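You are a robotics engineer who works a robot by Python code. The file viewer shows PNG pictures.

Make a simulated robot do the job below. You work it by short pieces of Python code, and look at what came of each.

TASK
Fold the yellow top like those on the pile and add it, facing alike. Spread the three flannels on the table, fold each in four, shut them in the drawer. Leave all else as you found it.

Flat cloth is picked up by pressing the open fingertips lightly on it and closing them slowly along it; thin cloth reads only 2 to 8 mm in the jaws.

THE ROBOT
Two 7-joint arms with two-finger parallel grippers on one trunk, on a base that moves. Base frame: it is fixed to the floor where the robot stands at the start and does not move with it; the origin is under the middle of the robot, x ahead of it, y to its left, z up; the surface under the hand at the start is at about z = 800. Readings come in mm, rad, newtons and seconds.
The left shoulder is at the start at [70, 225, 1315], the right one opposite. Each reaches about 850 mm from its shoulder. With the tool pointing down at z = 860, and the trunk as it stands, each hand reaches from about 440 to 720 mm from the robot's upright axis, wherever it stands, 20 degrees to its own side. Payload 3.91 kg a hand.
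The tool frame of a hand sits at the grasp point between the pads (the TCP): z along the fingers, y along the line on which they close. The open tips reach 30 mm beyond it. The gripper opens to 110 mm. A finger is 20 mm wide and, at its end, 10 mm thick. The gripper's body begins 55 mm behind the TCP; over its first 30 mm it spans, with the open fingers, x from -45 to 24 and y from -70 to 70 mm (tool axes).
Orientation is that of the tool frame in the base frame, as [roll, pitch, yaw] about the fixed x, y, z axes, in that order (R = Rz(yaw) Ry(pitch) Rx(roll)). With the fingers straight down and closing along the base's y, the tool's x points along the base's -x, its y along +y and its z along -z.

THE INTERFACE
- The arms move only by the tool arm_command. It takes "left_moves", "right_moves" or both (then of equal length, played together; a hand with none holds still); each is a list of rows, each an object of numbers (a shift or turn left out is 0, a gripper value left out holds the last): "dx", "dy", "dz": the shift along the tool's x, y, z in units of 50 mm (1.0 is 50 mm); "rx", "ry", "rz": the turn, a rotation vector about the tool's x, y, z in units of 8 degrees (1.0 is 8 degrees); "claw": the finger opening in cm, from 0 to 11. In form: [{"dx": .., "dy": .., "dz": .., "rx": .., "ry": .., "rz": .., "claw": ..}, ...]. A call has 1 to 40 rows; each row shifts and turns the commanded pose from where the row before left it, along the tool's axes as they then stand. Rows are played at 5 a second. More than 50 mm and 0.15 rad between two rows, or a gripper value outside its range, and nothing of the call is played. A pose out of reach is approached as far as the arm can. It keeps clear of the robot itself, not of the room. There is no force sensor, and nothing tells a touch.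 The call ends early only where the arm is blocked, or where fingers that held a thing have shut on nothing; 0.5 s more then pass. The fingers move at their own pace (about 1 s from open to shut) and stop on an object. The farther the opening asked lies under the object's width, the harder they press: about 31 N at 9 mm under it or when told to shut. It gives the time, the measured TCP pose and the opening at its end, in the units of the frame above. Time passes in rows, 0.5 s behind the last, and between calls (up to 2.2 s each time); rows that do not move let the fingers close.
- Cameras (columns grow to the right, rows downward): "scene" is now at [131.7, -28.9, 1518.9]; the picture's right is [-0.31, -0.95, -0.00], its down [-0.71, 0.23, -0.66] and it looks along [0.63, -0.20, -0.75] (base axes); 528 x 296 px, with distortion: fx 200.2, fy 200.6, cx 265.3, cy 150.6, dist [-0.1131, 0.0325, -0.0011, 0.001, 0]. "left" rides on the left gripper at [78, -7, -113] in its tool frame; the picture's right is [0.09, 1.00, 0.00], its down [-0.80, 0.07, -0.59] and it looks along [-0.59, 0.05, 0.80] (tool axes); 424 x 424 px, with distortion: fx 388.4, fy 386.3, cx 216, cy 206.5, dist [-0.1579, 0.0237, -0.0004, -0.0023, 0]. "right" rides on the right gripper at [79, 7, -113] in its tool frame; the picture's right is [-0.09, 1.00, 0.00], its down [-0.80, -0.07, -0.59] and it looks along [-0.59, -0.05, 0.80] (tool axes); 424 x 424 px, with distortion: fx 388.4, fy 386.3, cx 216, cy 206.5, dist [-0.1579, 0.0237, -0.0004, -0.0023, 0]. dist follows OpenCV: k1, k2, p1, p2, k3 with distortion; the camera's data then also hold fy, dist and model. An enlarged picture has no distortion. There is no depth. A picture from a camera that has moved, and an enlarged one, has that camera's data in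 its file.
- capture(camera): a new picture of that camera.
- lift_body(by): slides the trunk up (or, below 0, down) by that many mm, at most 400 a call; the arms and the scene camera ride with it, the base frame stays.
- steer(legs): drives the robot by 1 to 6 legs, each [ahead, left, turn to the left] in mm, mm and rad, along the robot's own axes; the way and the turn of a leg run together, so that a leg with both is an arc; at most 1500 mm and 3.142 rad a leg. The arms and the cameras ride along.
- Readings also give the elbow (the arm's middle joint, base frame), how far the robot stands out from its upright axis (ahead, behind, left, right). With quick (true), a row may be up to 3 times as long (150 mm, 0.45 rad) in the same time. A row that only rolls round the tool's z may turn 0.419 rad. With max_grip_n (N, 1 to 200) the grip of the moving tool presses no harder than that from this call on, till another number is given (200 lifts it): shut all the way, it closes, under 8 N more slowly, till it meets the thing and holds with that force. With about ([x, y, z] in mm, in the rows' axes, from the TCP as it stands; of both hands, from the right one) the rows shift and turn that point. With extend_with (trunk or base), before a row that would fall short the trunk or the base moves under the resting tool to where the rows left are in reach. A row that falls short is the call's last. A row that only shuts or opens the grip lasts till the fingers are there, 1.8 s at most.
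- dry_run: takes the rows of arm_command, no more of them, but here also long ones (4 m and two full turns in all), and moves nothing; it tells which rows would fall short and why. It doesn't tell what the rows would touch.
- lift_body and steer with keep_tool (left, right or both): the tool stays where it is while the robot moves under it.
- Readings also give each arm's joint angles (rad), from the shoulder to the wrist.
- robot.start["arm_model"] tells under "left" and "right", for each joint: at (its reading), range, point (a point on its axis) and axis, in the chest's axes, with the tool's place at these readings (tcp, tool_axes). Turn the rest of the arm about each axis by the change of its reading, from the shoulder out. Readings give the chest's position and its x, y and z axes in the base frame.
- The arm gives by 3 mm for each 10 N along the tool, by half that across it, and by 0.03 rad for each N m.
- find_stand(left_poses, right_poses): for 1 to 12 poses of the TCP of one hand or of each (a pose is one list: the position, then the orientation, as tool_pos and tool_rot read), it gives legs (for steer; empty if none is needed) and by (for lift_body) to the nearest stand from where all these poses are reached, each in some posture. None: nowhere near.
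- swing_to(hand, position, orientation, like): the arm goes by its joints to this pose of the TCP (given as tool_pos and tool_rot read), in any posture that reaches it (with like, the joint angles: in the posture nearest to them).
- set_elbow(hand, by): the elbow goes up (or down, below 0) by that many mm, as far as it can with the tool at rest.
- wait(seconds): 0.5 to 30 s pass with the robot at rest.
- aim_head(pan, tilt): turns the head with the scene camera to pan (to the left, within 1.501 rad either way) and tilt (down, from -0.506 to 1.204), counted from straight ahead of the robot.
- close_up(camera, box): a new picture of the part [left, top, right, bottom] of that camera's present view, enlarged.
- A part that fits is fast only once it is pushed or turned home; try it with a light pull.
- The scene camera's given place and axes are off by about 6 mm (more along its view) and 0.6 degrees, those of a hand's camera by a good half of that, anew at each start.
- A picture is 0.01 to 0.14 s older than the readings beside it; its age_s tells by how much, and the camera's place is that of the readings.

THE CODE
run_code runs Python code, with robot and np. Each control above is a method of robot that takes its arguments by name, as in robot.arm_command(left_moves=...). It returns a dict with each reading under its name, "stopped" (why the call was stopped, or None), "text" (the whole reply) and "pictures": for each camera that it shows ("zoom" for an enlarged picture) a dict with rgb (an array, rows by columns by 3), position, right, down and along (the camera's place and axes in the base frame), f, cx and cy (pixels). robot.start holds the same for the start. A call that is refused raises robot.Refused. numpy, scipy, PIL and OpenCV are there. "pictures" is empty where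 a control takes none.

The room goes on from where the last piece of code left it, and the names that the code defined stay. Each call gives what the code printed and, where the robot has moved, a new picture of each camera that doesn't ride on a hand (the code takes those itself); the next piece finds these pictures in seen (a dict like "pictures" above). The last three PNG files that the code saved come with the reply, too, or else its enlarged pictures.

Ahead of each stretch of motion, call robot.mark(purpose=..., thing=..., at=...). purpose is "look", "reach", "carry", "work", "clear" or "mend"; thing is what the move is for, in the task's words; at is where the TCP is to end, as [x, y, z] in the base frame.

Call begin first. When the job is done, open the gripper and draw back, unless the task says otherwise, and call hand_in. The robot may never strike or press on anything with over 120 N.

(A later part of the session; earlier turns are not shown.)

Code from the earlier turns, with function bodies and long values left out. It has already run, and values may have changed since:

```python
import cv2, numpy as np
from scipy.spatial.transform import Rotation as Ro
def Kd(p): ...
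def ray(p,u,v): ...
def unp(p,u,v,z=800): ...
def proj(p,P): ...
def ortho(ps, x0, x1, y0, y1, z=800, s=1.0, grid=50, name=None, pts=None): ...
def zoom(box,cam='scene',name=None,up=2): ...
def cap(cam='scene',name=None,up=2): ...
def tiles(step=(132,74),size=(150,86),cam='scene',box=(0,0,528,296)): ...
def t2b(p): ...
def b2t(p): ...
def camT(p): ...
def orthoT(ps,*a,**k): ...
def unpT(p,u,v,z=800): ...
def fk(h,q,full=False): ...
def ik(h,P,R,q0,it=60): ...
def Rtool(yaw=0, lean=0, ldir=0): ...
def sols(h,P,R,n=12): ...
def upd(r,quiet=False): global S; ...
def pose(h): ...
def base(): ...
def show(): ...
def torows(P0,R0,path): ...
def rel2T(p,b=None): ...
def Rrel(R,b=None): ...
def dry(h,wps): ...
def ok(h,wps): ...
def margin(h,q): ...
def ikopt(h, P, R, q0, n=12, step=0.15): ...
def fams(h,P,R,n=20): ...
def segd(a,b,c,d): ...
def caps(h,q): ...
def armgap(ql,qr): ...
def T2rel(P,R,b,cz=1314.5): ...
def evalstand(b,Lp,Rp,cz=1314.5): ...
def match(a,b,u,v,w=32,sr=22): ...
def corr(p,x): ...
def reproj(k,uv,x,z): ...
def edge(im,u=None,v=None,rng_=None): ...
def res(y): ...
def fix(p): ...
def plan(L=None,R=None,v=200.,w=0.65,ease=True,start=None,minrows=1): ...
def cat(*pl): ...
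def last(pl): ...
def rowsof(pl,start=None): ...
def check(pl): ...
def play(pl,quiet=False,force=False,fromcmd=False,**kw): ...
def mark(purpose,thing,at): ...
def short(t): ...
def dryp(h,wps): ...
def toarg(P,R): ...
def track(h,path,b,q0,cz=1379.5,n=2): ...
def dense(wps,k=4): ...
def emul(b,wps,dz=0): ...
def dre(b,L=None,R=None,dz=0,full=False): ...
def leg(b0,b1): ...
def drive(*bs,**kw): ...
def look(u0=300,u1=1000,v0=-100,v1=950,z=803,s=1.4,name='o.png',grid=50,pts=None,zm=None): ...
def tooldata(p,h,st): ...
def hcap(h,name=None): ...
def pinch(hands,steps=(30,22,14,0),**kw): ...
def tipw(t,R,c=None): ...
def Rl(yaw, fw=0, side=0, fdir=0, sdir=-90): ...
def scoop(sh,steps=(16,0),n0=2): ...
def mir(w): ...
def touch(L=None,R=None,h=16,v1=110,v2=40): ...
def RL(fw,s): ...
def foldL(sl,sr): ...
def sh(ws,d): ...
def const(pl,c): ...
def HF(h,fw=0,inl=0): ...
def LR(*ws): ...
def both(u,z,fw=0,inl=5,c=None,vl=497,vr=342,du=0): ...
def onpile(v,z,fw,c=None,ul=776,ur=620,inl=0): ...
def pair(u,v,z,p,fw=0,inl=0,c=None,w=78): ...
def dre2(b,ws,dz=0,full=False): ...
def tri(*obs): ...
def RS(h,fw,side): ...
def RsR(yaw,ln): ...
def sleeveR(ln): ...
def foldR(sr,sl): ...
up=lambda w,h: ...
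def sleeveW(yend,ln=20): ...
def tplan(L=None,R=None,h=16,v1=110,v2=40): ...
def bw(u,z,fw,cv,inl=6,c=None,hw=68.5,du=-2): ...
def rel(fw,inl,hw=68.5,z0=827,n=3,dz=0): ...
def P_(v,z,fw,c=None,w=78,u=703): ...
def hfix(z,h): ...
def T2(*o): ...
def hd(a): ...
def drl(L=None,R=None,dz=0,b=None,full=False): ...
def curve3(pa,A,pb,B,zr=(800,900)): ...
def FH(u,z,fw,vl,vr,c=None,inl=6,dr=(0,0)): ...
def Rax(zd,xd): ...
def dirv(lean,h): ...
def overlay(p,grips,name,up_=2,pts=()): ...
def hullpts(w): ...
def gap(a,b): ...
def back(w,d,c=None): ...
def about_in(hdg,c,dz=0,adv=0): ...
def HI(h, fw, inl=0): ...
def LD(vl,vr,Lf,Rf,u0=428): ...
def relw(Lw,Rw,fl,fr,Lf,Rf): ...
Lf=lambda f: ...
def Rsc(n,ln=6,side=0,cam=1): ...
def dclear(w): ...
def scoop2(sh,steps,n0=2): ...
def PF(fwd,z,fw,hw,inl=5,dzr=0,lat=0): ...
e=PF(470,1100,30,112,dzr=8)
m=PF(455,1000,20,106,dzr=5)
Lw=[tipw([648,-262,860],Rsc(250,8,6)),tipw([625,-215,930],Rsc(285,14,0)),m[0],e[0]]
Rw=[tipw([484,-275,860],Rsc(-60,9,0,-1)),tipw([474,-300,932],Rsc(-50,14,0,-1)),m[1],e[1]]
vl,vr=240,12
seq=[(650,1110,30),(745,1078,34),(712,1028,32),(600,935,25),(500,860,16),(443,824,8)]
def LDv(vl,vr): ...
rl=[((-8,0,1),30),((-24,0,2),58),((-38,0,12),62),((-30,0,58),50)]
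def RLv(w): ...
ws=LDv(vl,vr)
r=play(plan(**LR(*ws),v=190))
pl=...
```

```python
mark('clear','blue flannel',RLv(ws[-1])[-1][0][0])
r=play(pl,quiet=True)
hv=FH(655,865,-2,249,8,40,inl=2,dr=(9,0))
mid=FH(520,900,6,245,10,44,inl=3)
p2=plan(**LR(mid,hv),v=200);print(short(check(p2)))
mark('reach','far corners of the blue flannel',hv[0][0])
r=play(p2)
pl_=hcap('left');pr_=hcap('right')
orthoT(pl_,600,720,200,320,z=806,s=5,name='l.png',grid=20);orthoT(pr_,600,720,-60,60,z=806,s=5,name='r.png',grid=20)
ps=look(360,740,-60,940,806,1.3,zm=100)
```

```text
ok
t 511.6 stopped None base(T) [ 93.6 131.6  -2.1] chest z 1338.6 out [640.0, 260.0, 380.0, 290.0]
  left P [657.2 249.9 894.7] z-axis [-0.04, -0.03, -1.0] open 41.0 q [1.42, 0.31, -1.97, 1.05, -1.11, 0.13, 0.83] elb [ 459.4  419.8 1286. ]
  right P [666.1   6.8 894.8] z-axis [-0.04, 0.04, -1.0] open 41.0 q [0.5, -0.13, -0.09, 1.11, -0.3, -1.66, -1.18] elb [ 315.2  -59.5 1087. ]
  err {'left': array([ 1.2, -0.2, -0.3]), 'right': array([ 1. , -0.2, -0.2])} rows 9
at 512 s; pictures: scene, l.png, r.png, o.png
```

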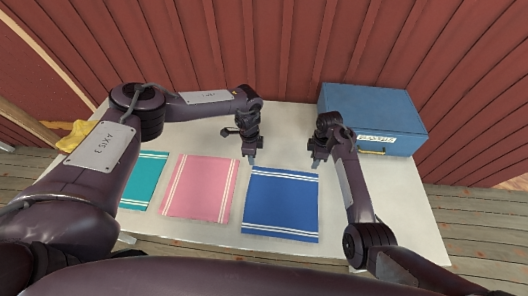

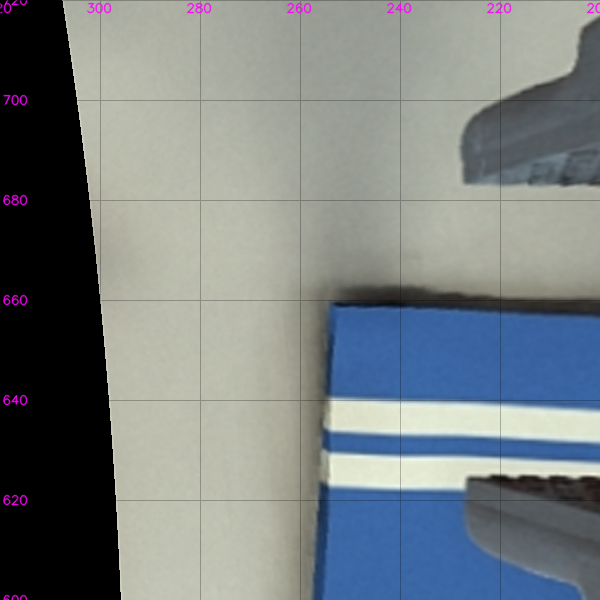

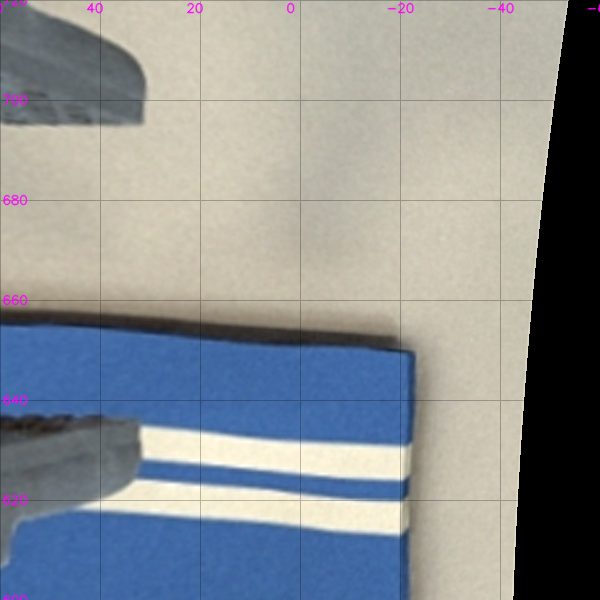

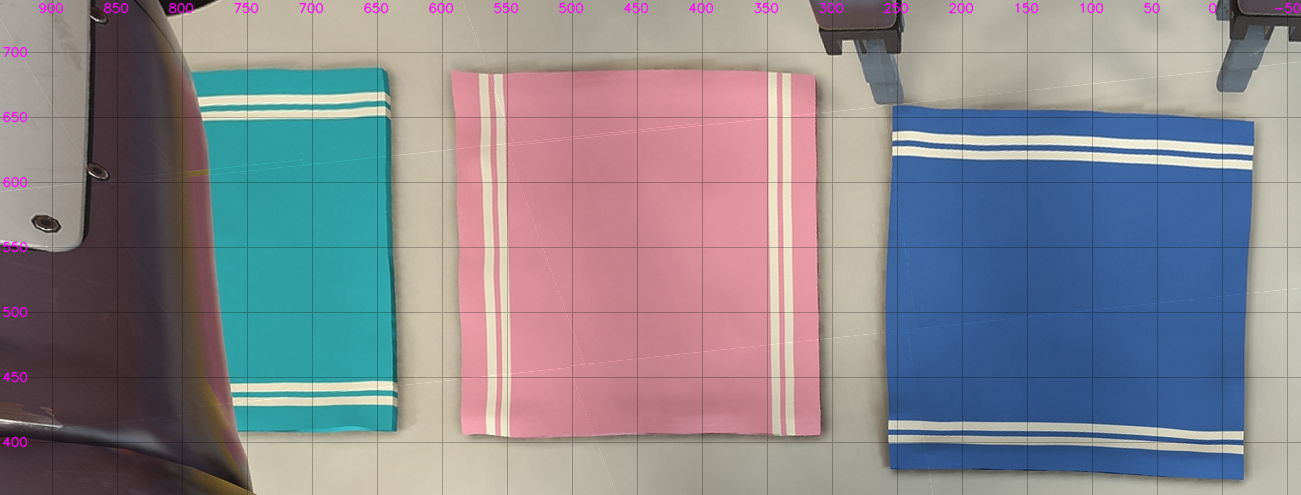

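```python
def farg(cl,cr,c=32,ins=17):
    cl=np.array([*cl,0.]);cr=np.array([*cr,0.]);e=(cl-cr)/np.linalg.norm(cl-cr);p=np.degrees(np.arctan2(e[1],e[0]))-90;n=hd(p+180)
    z=np.array([0,0,802.])
    return tipw(cl-ins*e+(c/2-4)*n+z,Rtool(p-90,6,p+180),c),tipw(cr+ins*e+(c/2-4)*n+z,Rtool(p+90,6,p+180),c),n,p
gl,gr,n,p=farg((659,254),(650.5,-22))
def foldW(tl,tr,fl,fr,p,fw=40,zf=826):
    out=[]
    for s,z,f in[(0.10,848,-2),(0.32,897,10),(0.58,908,22),(0.86,872,34),(1.0,zf,fw)]:
        Rz=Ro.from_euler('z',p,degrees=True).as_matrix();f=f*fw/40 if 0<s<1 else f
        a_=tl+(fl-tl)*s;b_=tr+(fr-tr)*s
        out.append((tipw([a_[0],a_[1],z],Rz@HF('left',f,3)),tipw([b_[0],b_[1],z],Rz@HF('right',f,3))))
    return out
tl=gl[0]+10*n;tr=gr[0]+10*n
print(p,dre2(base(),[(up(gl,20),up(gr,20)),(gl,gr)]+foldW(tl,tr,np.array([408,239,0]),np.array([400,1,0]),p)))
mark('reach','far corners of the blue flannel',gl[0])
r=touch(L=gl,R=gr,h=18)
if r: r=scoop2({'left':11*n+[0,0,-1.2],'right':11*n+[0,0,-1.2]},{'left':(26,20,13,0),'right':(26,20,13,0)})
pl_=hcap('left','l.png');pr_=hcap('right','r.png')
```

```text
-1.7639863842301509 ok (of 10)
t 513.2 stopped None base(T) [ 93.6 131.7  -2.1] chest z 1338.7 out [630.0, 260.0, 320.0, 280.0]
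  left P [650.  237.3 832.8] z-axis [-0.11, 0.01, -0.99] open 32.0 q [1.28, 0.09, -2.05, 0.7, -1.09, 0.24, 0.72] elb [ 455.   356.3 1243. ]
  right P [641.6  -4.7 832.6] z-axis [-0.1, 0.0, -0.99] open 32.0 q [0.48, -0.09, -0.14, 0.98, -0.27, -1.56, -1.14] elb [ 309.3  -70.  1083. ]
  err {'left': array([0.4, 0. , 1. ]), 'right': array([-0.6,  0.1,  0.8])} rows 6
t 514.4 stopped None base(T) [ 93.7 131.7  -2.1] chest z 1338.7 out [620.0, 260.0, 330.0, 280.0]
  left P [640.5 236.8 832.8] z-axis [-0.1, 0.0, -1.0] open 5.1 q [1.28, 0.14, -2.03, 0.8, -1.09, 0.18, 0.75] elb [ 455.6  371.8 1245. ]
  right P [631.9  -4.5 832.9] z-axis [-0.1, 0.01, -0.99] open 4.3 q [0.44, -0.08, -0.14, 1.03, -0.28, -1.58, -1.13] elb [ 299.1  -70.2 1077. ]
at 514 s; pictures: scene, l.png, r.png
```

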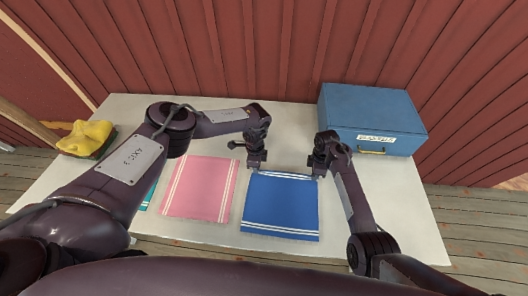

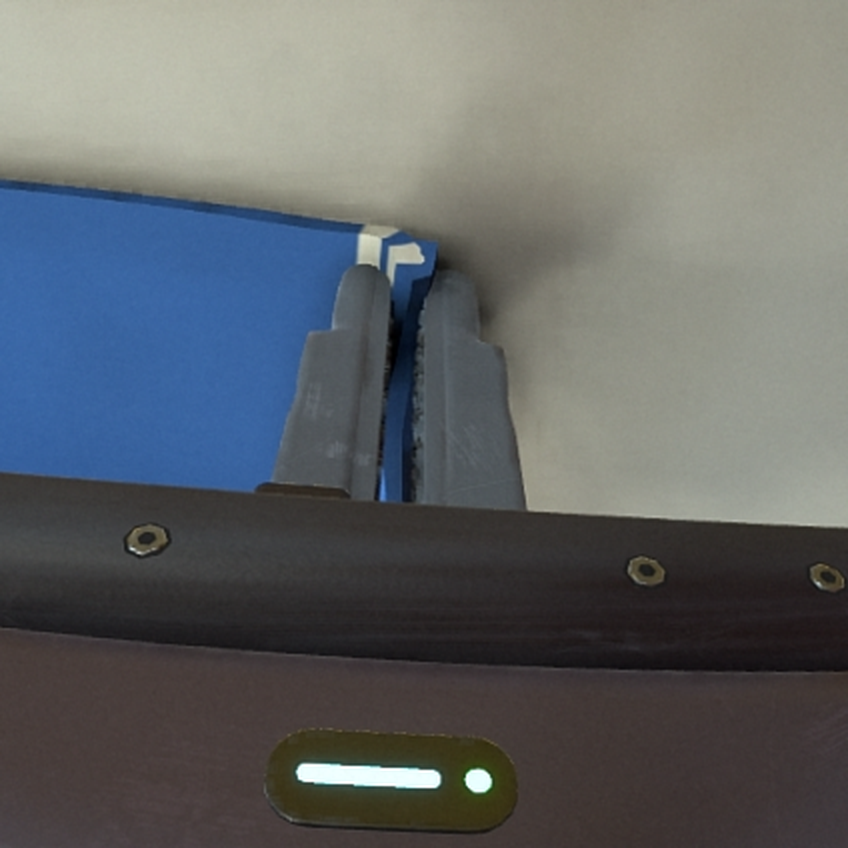

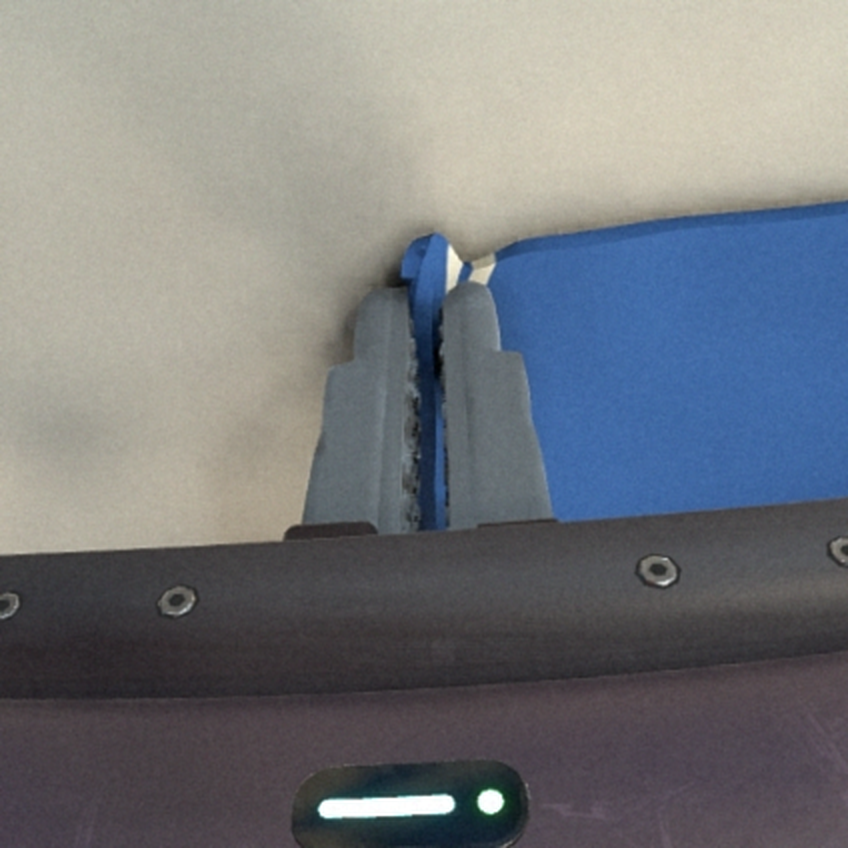

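```python
tip=lambda h:pose(h)[0]+30*pose(h)[1][:,2]
W=foldW(tip('left'),tip('right'),np.array([407,240,0]),np.array([399,0,0]),p,zf=828)
mark('work','blue flannel',W[-1][0][0])
r=play(plan(**LR(*W),v=170))
pl_=hcap('left','l.png');pr_=hcap('right','r.png')
ps=look(330,620,-60,300,812,2.6,zm=90)
```

```text
t 518.2 stopped None base(T) [ 93.7 131.7  -2.1] chest z 1338.8 out [430.0, 260.0, 330.0, 490.0]
  left P [385.2 242.3 849.4] z-axis [0.64, -0.06, -0.77] open 5.1 q [1.29, 0.16, -2.56, 2.04, -0.9, -1.36, 1.93] elb [ 452.8  384.5 1241. ]
  right P [379.5  -0.9 849.2] z-axis [0.64, 0.02, -0.77] open 4.3 q [-0.1, 0.78, -1.35, 2.04, 0.99, -0.8, -1.03] elb [ 127.1 -288.4 1112. ]
  err {'left': array([-2.6,  0.5, -1.5]), 'right': array([-0.2, -0.3, -1.7])} rows 12
at 518 s; pictures: scene, l.png, r.png, o.png
```

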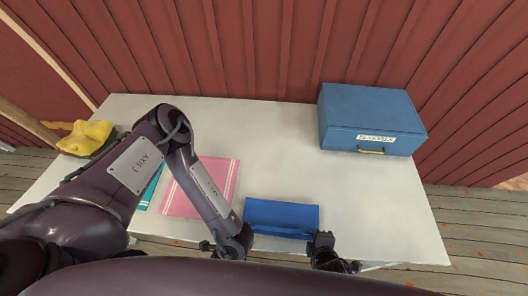

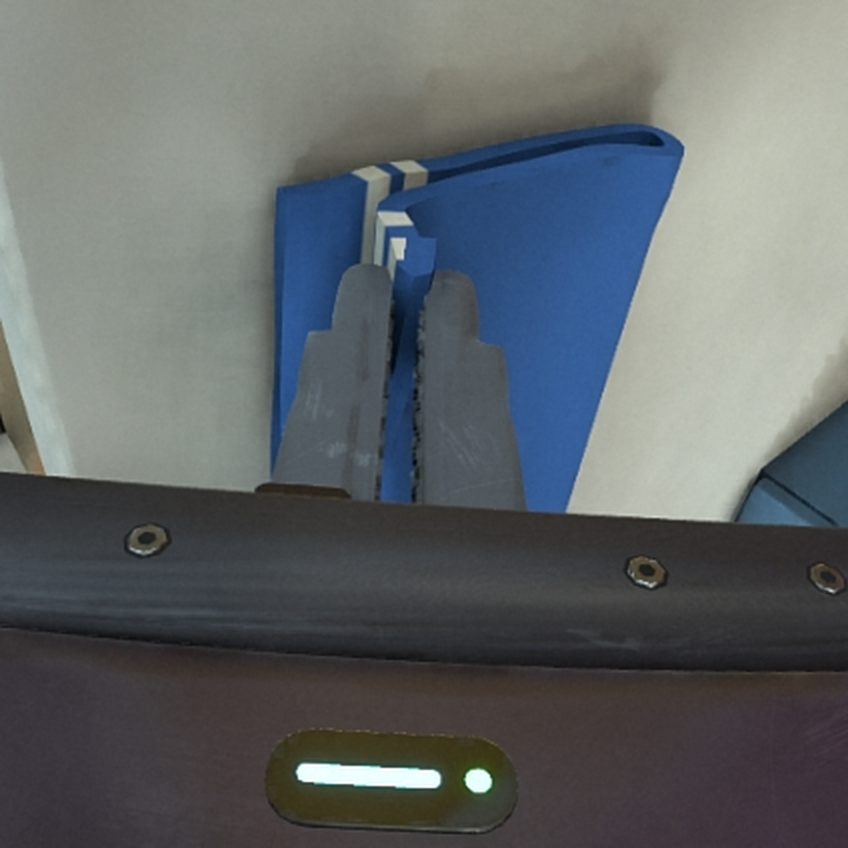

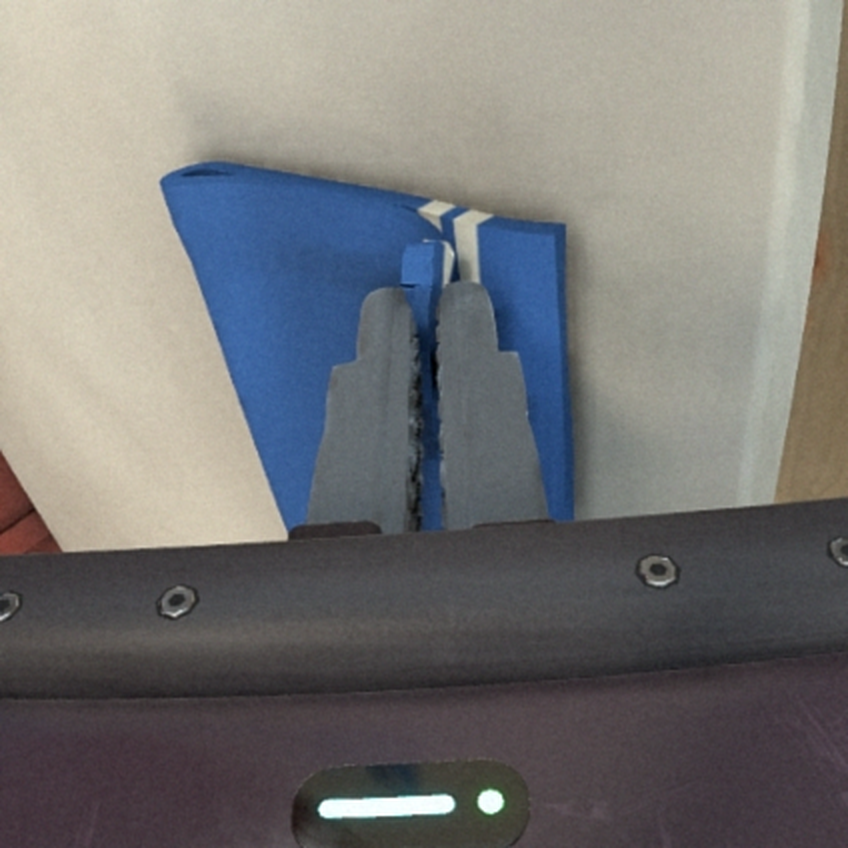

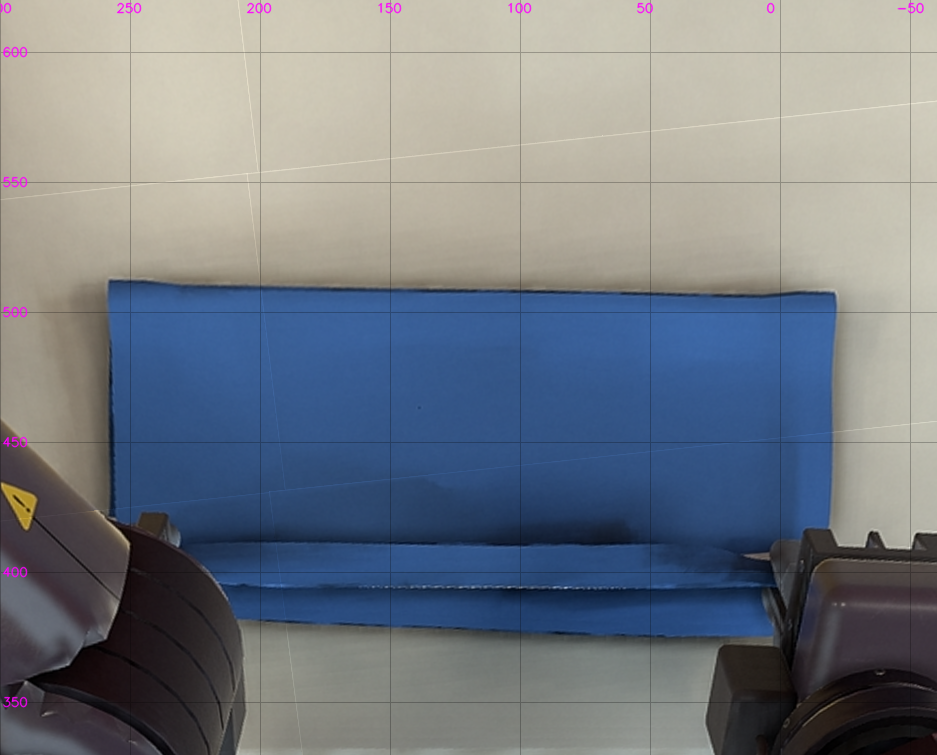

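```python
def relF(p):
    Rz=Ro.from_euler('z',p,degrees=True).as_matrix();tl,tr=tip('left'),tip('right');out=[]
    for d,f,c in[((0,0,2),40,24),((-3,0,4),40,32),((-22,0,12),37,32),((-30,0,32),30,32),((-10,0,75),18,36)]:
        d=Rz@np.array(d,float);out.append((tipw(tl+d,Rz@HF('left',f,3),c),tipw(tr+d,Rz@HF('right',f,3),c)))
    a=plan(**LR(out[0]),minrows=1,ease=False);a=const(a,24)
    b=plan(**LR(*out[1:3]),v=50,ease=False,start=last(a));c=plan(**LR(*out[3:]),v=130,start=last(b))
    return cat(a,b,c)
pl=relF(p);print(len(pl['left']),short(check(pl)))
def fold2W(h,E,n,span,yaw,fw=40,c=44):
    """E: edge point, n: heading of the fold, span: travel of the tips"""
    g=tipw(np.array([*E,803.5])+(c/2-4)*hd(n),Rtool(yaw,9,n),c);t0=np.array([*E,0.])+(c-12)*hd(n);out=[]
    for s,z,f in[(0.10,850,-4),(0.32,898,10),(0.58,910,22),(0.86,880,34),(1.0,840,fw)]:
        q=t0+s*span*hd(n);out.append(tipw([q[0],q[1],z],Rtool(yaw,f,n+180)))
    return g,out
for h,E,n_,yaws in[('right',(452,257),-92,(178,-2)),('left',(445,-20),88,(178,-2))]:
    for yw in yaws:
        g,W2=fold2W(h,E,n_,208,yw);ws_=[up(g,60),g]+W2
        other='left' if h=='right' else 'right';s_=1 if other=='left' else -1
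        park=tipw([430,131+s_*330,930],HF(other,15,0))
        kw={('R' if h=='right' else 'L'):ws_,('L' if h=='right' else 'R'):[park]*len(ws_)}
        p2=plan(**kw,v=240,w=0.73,ease=False,start=last(pl));print(h,yw,short(check(cat(pl,p2))),len(p2['left']))
```

```text
9 ok
right 178 r20 meets body/10.0 23
right -2 r12 meets body/11.0 22
left 178 r23 meets body/31.0 23
left -2 r21 meets body/6.0 22
at 518 s; pictures: scene
```

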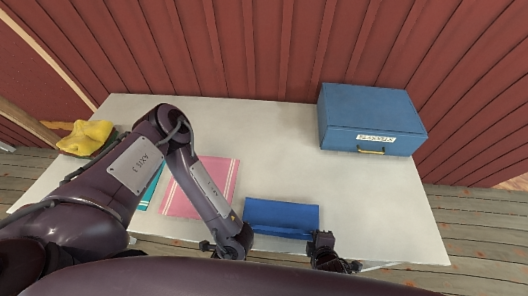

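```python
mark('clear','blue flannel',last(pl)['left'][0])
r=play(pl)
ps=look(330,620,-60,300,812,2.6,zm=90)
pl_=hcap('left','l.png');pr_=hcap('right','r.png')
g,W2=fold2W('right',(452,257),-92,208,178)
for b_ in([85,205,0],[70,225,0]):
    park=tipw([430,b_[1]+300,930],HF('left',15,0));ws_=[up(g,60),g]+W2
    print(b_,drl([park]*len(ws_),ws_,b=b_))
```

```text
t 521.1 stopped None base(T) [ 93.7 131.7  -2.1] chest z 1339.4 out [410.0, 260.0, 440.0, 450.0]
  left P [385.  244.3 929.7] z-axis [0.31, -0.06, -0.95] open 35.1 q [1.54, 0.55, -2.28, 2.33, -0.98, -0.8, 1.64] elb [ 439.  489. 1320.]
  right P [379.4  -0.5 930. ] z-axis [0.31, 0.04, -0.95] open 35.1 q [-0.47, 0.57, -0.6, 2.36, 0.25, -1.38, -1.0] elb [  44.9 -241.  1101. ]
  err {'left': array([-0.1,  1.7, -0.2]), 'right': array([-0.1,  0.7,  0.3])} rows 9
[85, 205, 0] r18 meets body/12.0 (of 22)
[70, 225, 0] r18 meets body/12.0 (of 22)
at 521 s; pictures: scene, o.png, l.png, r.png
```

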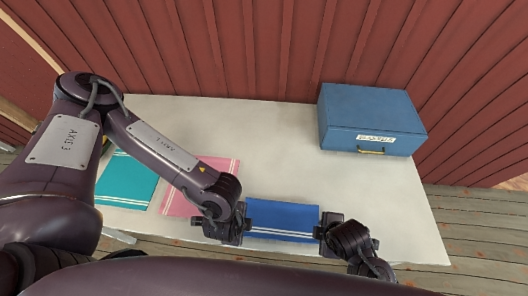

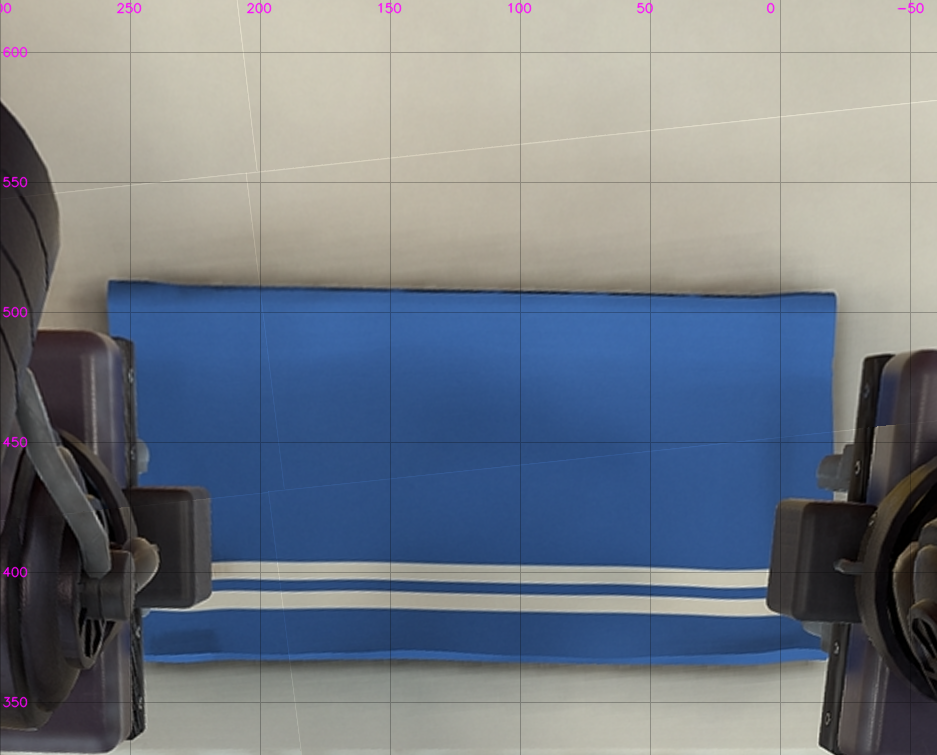

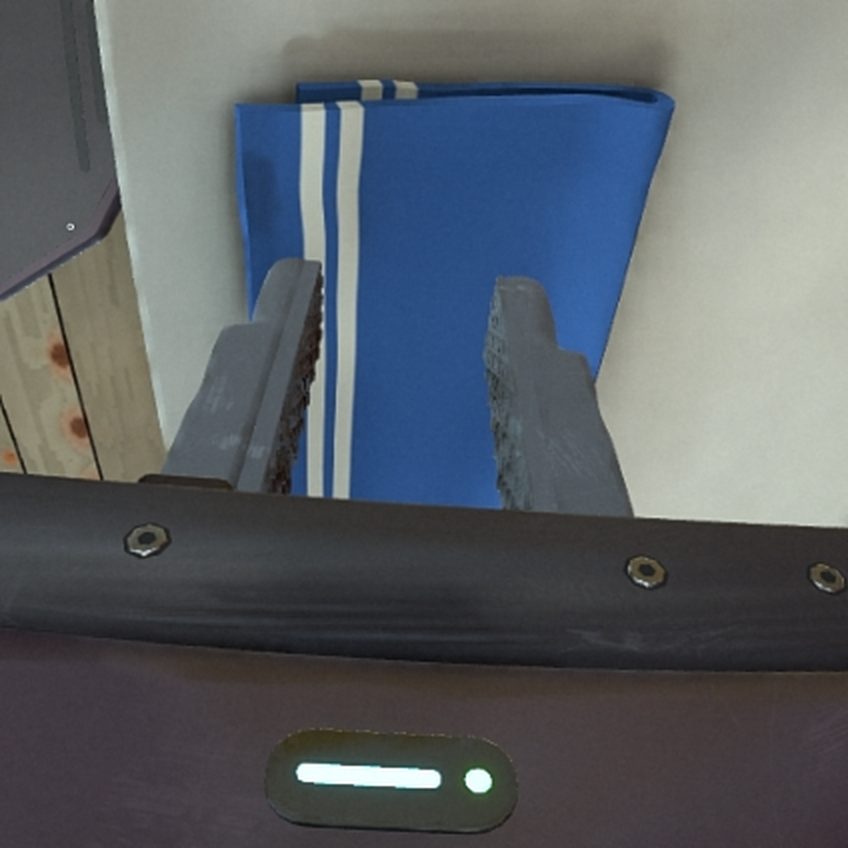

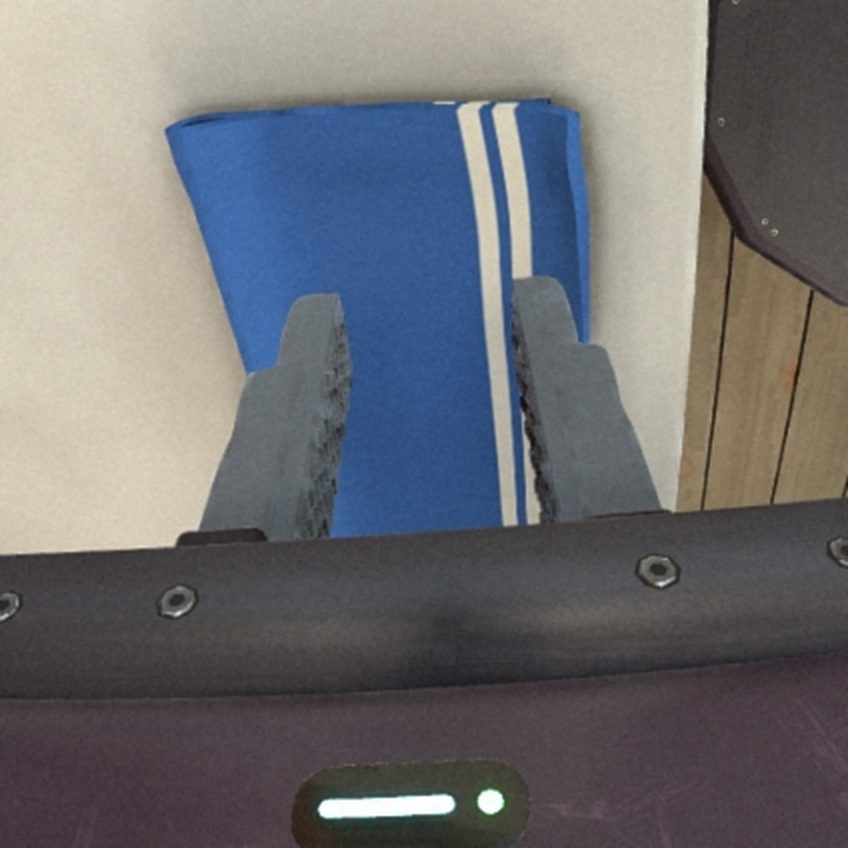

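```python
park=tipw([430,131-300,930],HF('right',15,0))
for yw in(178,-2):
  for fw in(0,10,20,30):
    g,W2=fold2W('left',(448,256),-92,200,yw,fw)
    W2=[tipw(w[0]+30*w[1][:,2],Rtool(yw,f*fw/40 if f>0 else f,88)) for w,f in zip(W2,(-4,10,22,34,40))]
    e=W2[-1];ws_=[up(g,60),g]+W2+[(e[0]+[0,-30,10],e[1],None)]
    print(yw,fw,drl(ws_,[park]*len(ws_)))
for b_ in([85,205,0],[70,225,0],[60,225,-8]):
  for fwd in(0,15):
    g,W2=fold2W('right',(448,257),-92,200,178);ws_=[up(g,60),g]+W2
    pk=tipw([430,b_[1]+300,930],HF('left',15,0))
    pre=[tipw([520,b_[1]-230,880],Rtool(110,25*(fwd>0),0)),tipw([500,b_[1]-100,880],Rtool(150,25*(fwd>0),45))]
    print(b_,fwd,drl([pk]*(len(ws_)+2),pre+ws_,b=b_))
```

```text
178 0 ok (of 23)
178 10 r22 meets body/28.0 (of 22)
178 20 r21 meets body/45.0 (of 22)
178 30 r20 meets body/33.0 (of 22)
-2 0 r17 joint 5, 7 at its end/42.0 (of 20)
-2 10 r18 joint 5, 7 at its end/5.0 (of 23)
-2 20 r17 joint 5, 7 at its end/9.0 (of 22)
-2 30 r17 joint 5, 7 at its end/18.0 (of 22)
[85, 205, 0] 0 r26 meets body/9.0 (of 31)
[85, 205, 0] 15 ok (of 32)
[70, 225, 0] 0 r27 meets body/25.0 (of 32)
[70, 225, 0] 15 ok (of 33)
[60, 225, -8] 0 r26 meets body/18.0 (of 31)
[60, 225, -8] 15 ok (of 34)
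at 521 s; pictures: scene
```

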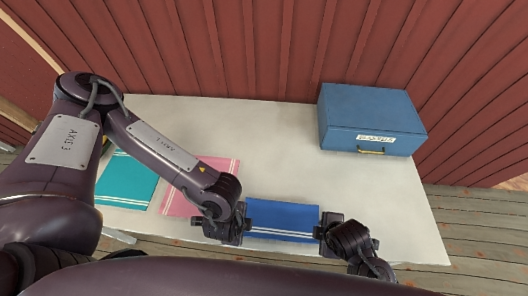

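```python
g,W2=fold2W('left',(450,257),-91,190,179,0,c=44)
park=tipw([440,-130,930],HF('right',20,0),36)
a=plan(L=[(g[0]+[-10,0,62],Rtool(-150,10,-50),44),up(g,18)],R=[tipw([415,-70,920],HF('right',19,2)),park],v=200,w=0.73,ease=False)
b=plan(L=[g],R=[park],v=45,ease=False,start=last(a))
mark('reach','left end of the folded blue flannel',g[0])
r=play(cat(a,b))
pl_=hcap('left','l.png')
```

```text
t 525.4 stopped None base(T) [ 93.6 131.6  -2.1] chest z 1338.6 out [460.0, 260.0, 470.0, 360.0]
  left P [449.3 243.9 835.8] z-axis [0.0, -0.15, -0.99] open 42.9 q [1.34, 0.64, -2.17, 1.83, -0.74, -0.29, -0.48] elb [ 417.4  512.9 1269. ]
  right P [ 429.4 -130.4  957.8] z-axis [0.34, 0.0, -0.94] open 35.1 q [-0.54, -0.15, 0.07, 2.36, 0.26, -1.46, -2.03] elb [  20.9  -43.5 1074. ]
  err {'left': array([-0.4,  0.2,  2.7]), 'right': array([-0.3, -0.4, -0.4])} rows 13
at 525 s; pictures: scene, l.png
```

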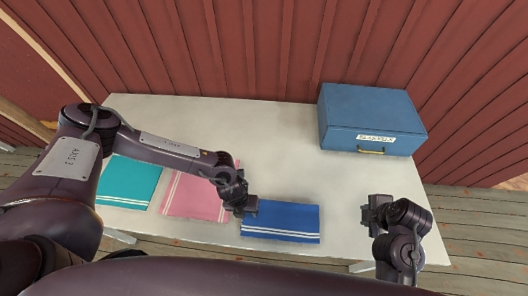

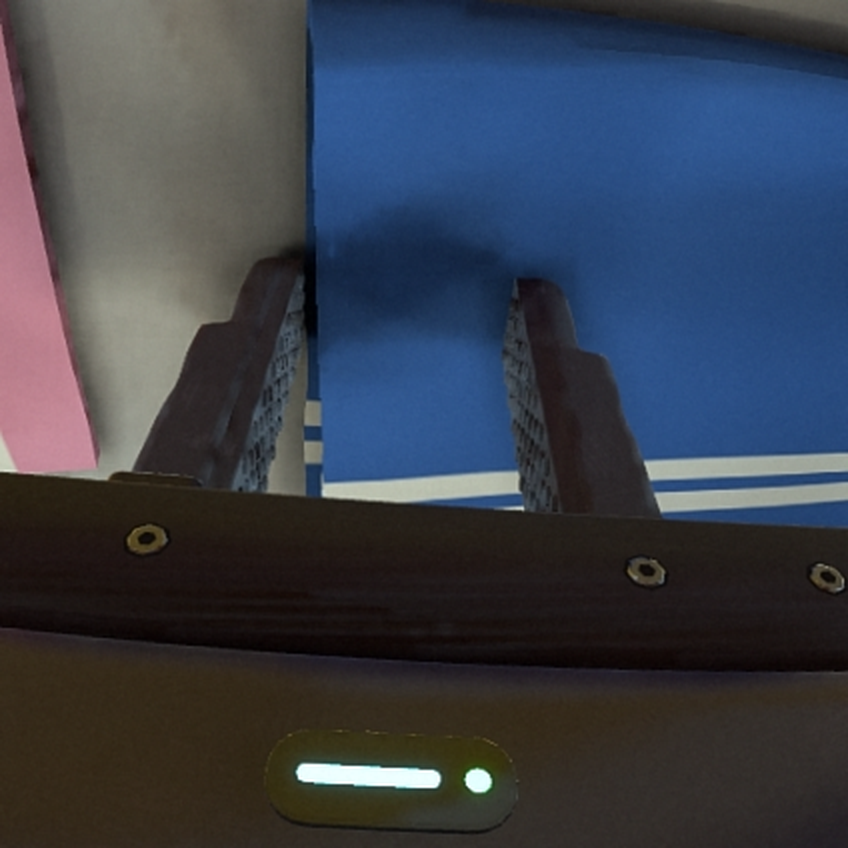

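```python
r=scoop2({'left':16*hd(-91)+[0,0,-1.0]},{'left':(35,27,19,12,0)})
pl_=hcap('left','l.png')
```

```text
t 527.3 stopped None base(T) [ 93.7 131.7  -2.1] chest z 1338.7 out [460.0, 260.0, 460.0, 360.0]
  left P [450.8 225.5 836. ] z-axis [0.01, -0.16, -0.99] open 7.4 q [1.32, 0.6, -2.14, 1.81, -0.74, -0.3, -0.46] elb [ 422.9  501.8 1265. ]
  right P [ 429.4 -130.9  957.7] z-axis [0.34, 0.0, -0.94] open 35.1 q [-0.54, -0.15, 0.07, 2.36, 0.26, -1.46, -2.03] elb [  20.9  -43.5 1074. ]
at 527 s; pictures: scene, l.png
```

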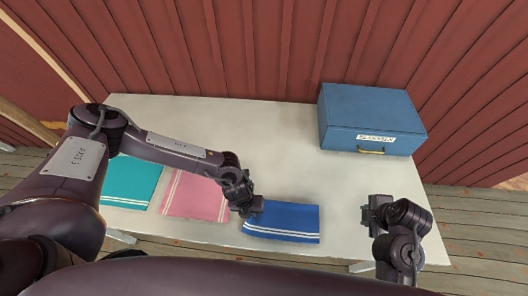

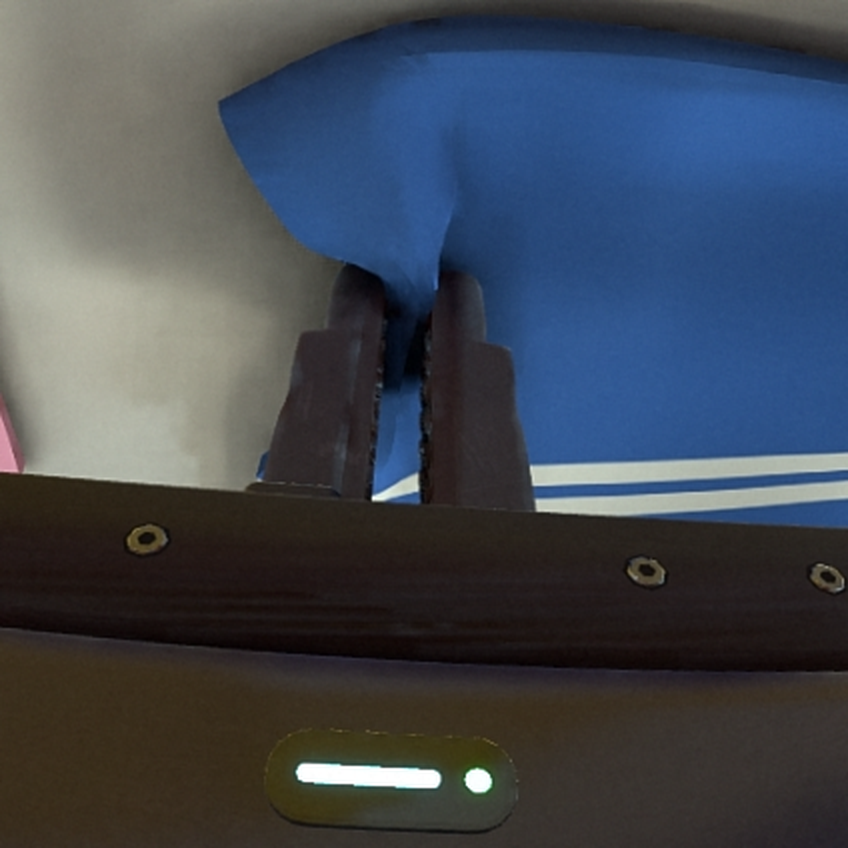

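```python
t0=tip('left');print(t0)
def arc2(t0,tf,yaw,n,fw=0,zf=838):
    out=[]
    for s,z,f in[(0.10,850,-7),(0.32,896,-3),(0.58,908,0),(0.86,880,fw*.8),(1.0,zf,fw)]:
        q=t0+(tf-t0)*s;out.append(tipw([q[0],q[1],z],Rtool(yaw,f,n+180)))
    return out
W2=arc2(t0,np.array([446,34,0.]),179,-91)
mark('work','blue flannel',W2[-1][0])
r=play(plan(L=W2[:2],v=130))
pl_=hcap('left','l.png');z=zoom([225,170,335,255],name='z.png')
```

```text
[451.  220.6 806.4]
t 528.9 stopped None base(T) [ 93.7 131.7  -2.1] chest z 1338.6 out [460.0, 260.0, 390.0, 360.0]
  left P [448.9 163.1 922. ] z-axis [-0.01, -0.04, -1.0] open 7.4 q [1.45, 0.38, -1.97, 1.88, -1.13, -0.23, -0.08] elb [ 456.1  439.5 1298. ]
  right P [ 429.7 -131.1  957.6] z-axis [0.34, 0.0, -0.94] open 35.1 q [-0.54, -0.15, 0.07, 2.36, 0.26, -1.46, -2.03] elb [  19.9  -43.7 1074. ]
  err {'left': array([-0.5,  0.6, -4. ])} rows 6
at 529 s; pictures: scene, l.png, z.png
```

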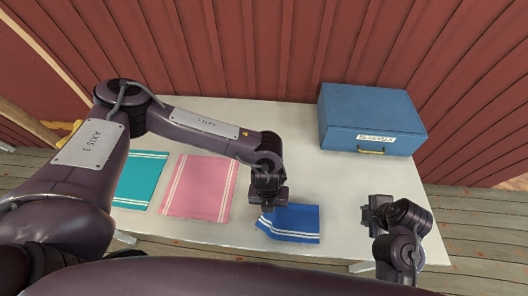

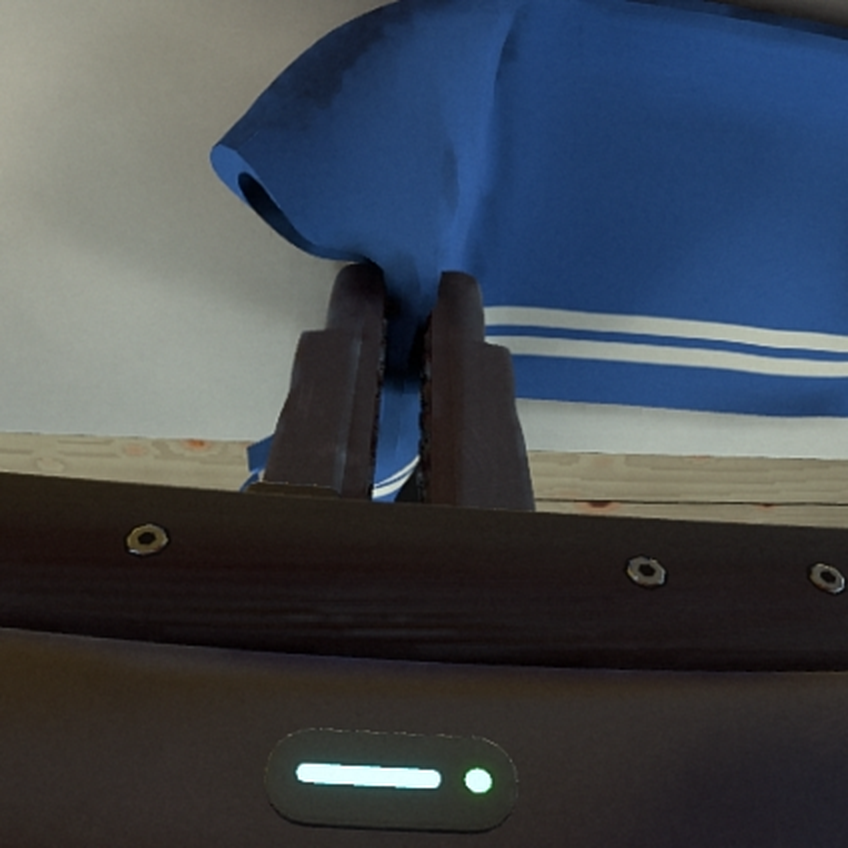

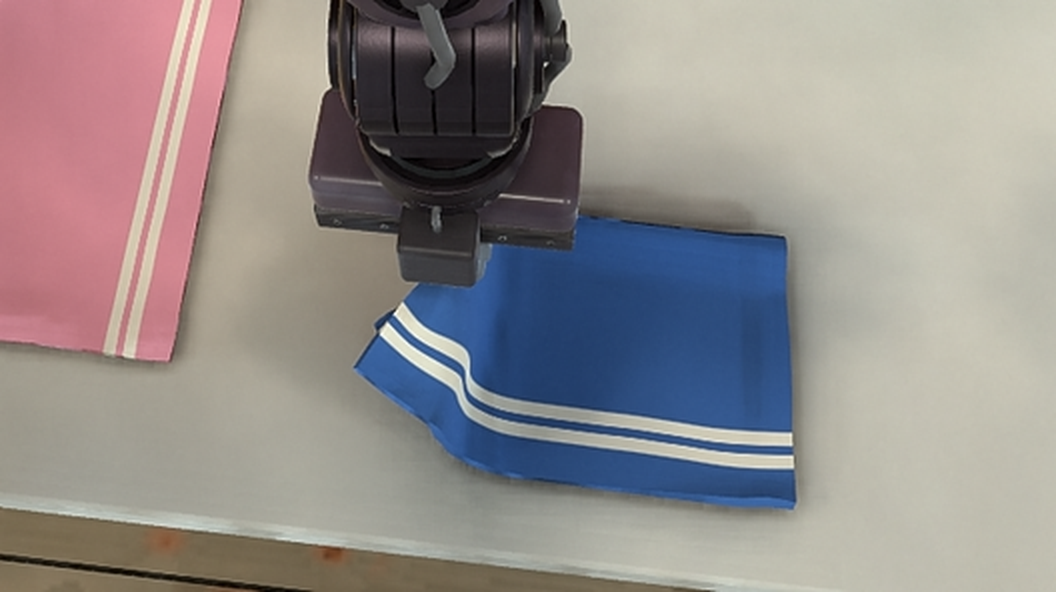

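```python
r=play(plan(L=W2[2:],v=130))
pl_=hcap('left','l.png');z=zoom([255,175,345,255],name='z.png')
```

```text
t 531.0 stopped None base(T) [ 93.7 131.7  -2.1] chest z 1337.7 out [460.0, 260.0, 280.0, 360.0]
  left P [446.5  34.2 868.1] z-axis [-0.0, -0.0, -1.0] open 7.4 q [1.32, -0.11, -2.0, 1.38, -1.13, -0.18, -0.04] elb [ 452.2  294.3 1256. ]
  right P [ 429.6 -131.6  957.5] z-axis [0.34, 0.0, -0.94] open 35.1 q [-0.54, -0.15, 0.07, 2.36, 0.26, -1.47, -2.03] elb [  19.9  -43.7 1073. ]
  err {'left': array([0.5, 0.2, 0.1])} rows 8
at 531 s; pictures: scene, l.png, z.png
```

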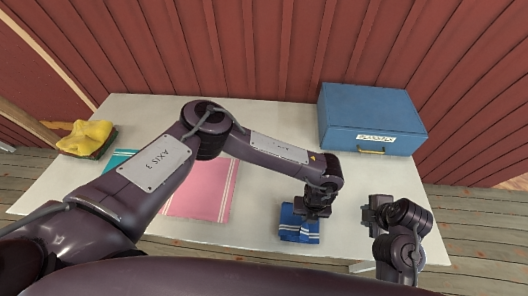

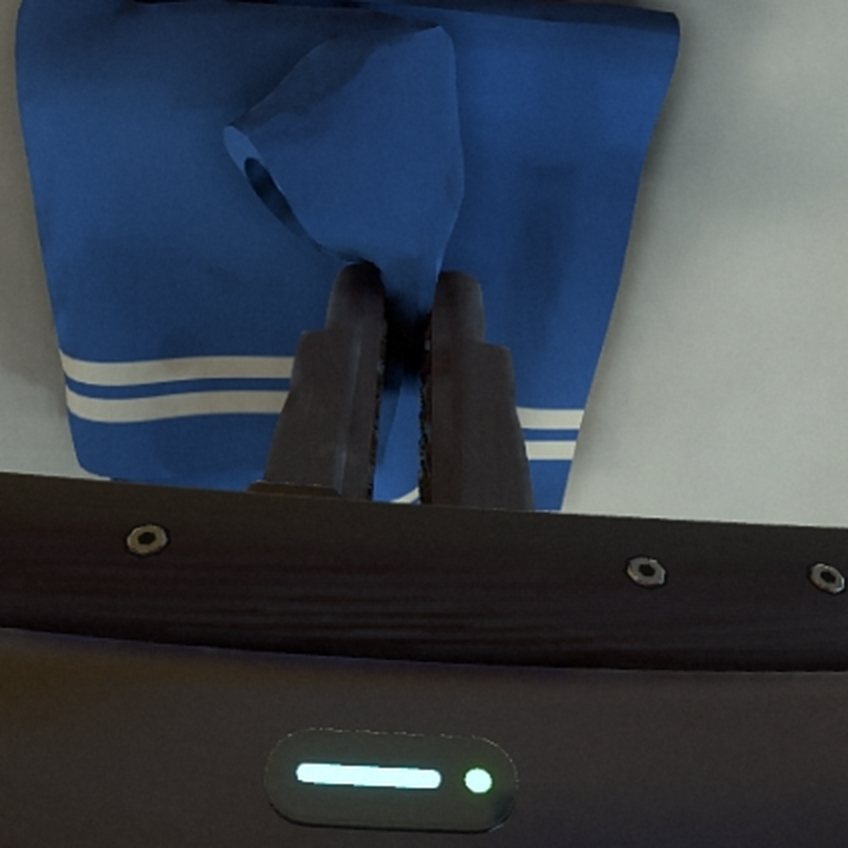

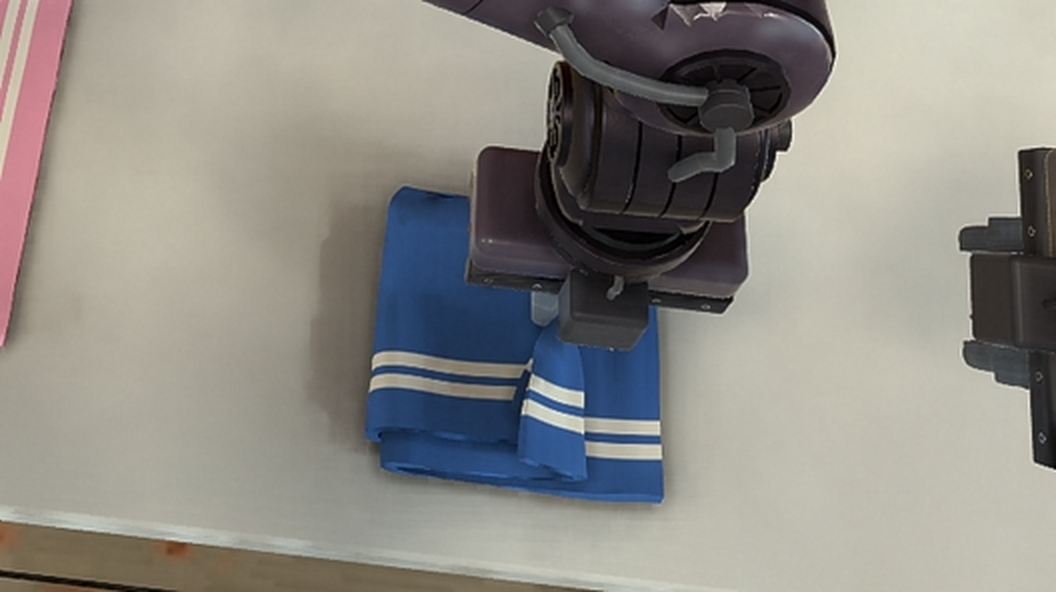

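```python
def rel2(yaw,n):
    t=tip('left');d=hd(n);out=[]
    for s,dz,f,c in[(6,1,-1,20),(17,3,-3,44),(38,8,-9,52),(52,28,-13,52),(35,75,-8,48)]:
        out.append(tipw(t+s*d+[0,0,dz],Rtool(yaw,f,n+180),c))
    a=plan(L=out[:2],v=40,ease=False,minrows=3);b=plan(L=out[2:4],v=70,ease=False,start=last(a));c=plan(L=out[4:],v=140,start=last(b))
    return cat(a,b,c)
pl=rel2(179,-91);print(len(pl['left']),short(check(pl)))
mark('clear','blue flannel',last(pl)['left'][0])
r=play(pl)
pl_=hcap('left','l.png');z=zoom([255,175,345,255],name='z.png')
```

```text
10 ok
t 533.5 stopped None base(T) [ 93.7 131.7  -2.1] chest z 1339.8 out [460.0, 260.0, 280.0, 360.0]
  left P [446.    3.2 942.6] z-axis [-0.0, -0.14, -0.99] open 49.5 q [1.43, -0.05, -1.87, 1.55, -1.13, -0.15, 0.03] elb [ 463.5  313.1 1291. ]
  right P [ 429.7 -131.3  957.8] z-axis [0.34, 0.0, -0.94] open 35.1 q [-0.54, -0.15, 0.07, 2.36, 0.26, -1.46, -2.04] elb [  19.7  -42.8 1075. ]
  err {'left': array([ 0. , -0.2, -0.2])} rows 10
at 533 s; pictures: scene, l.png, z.png
```

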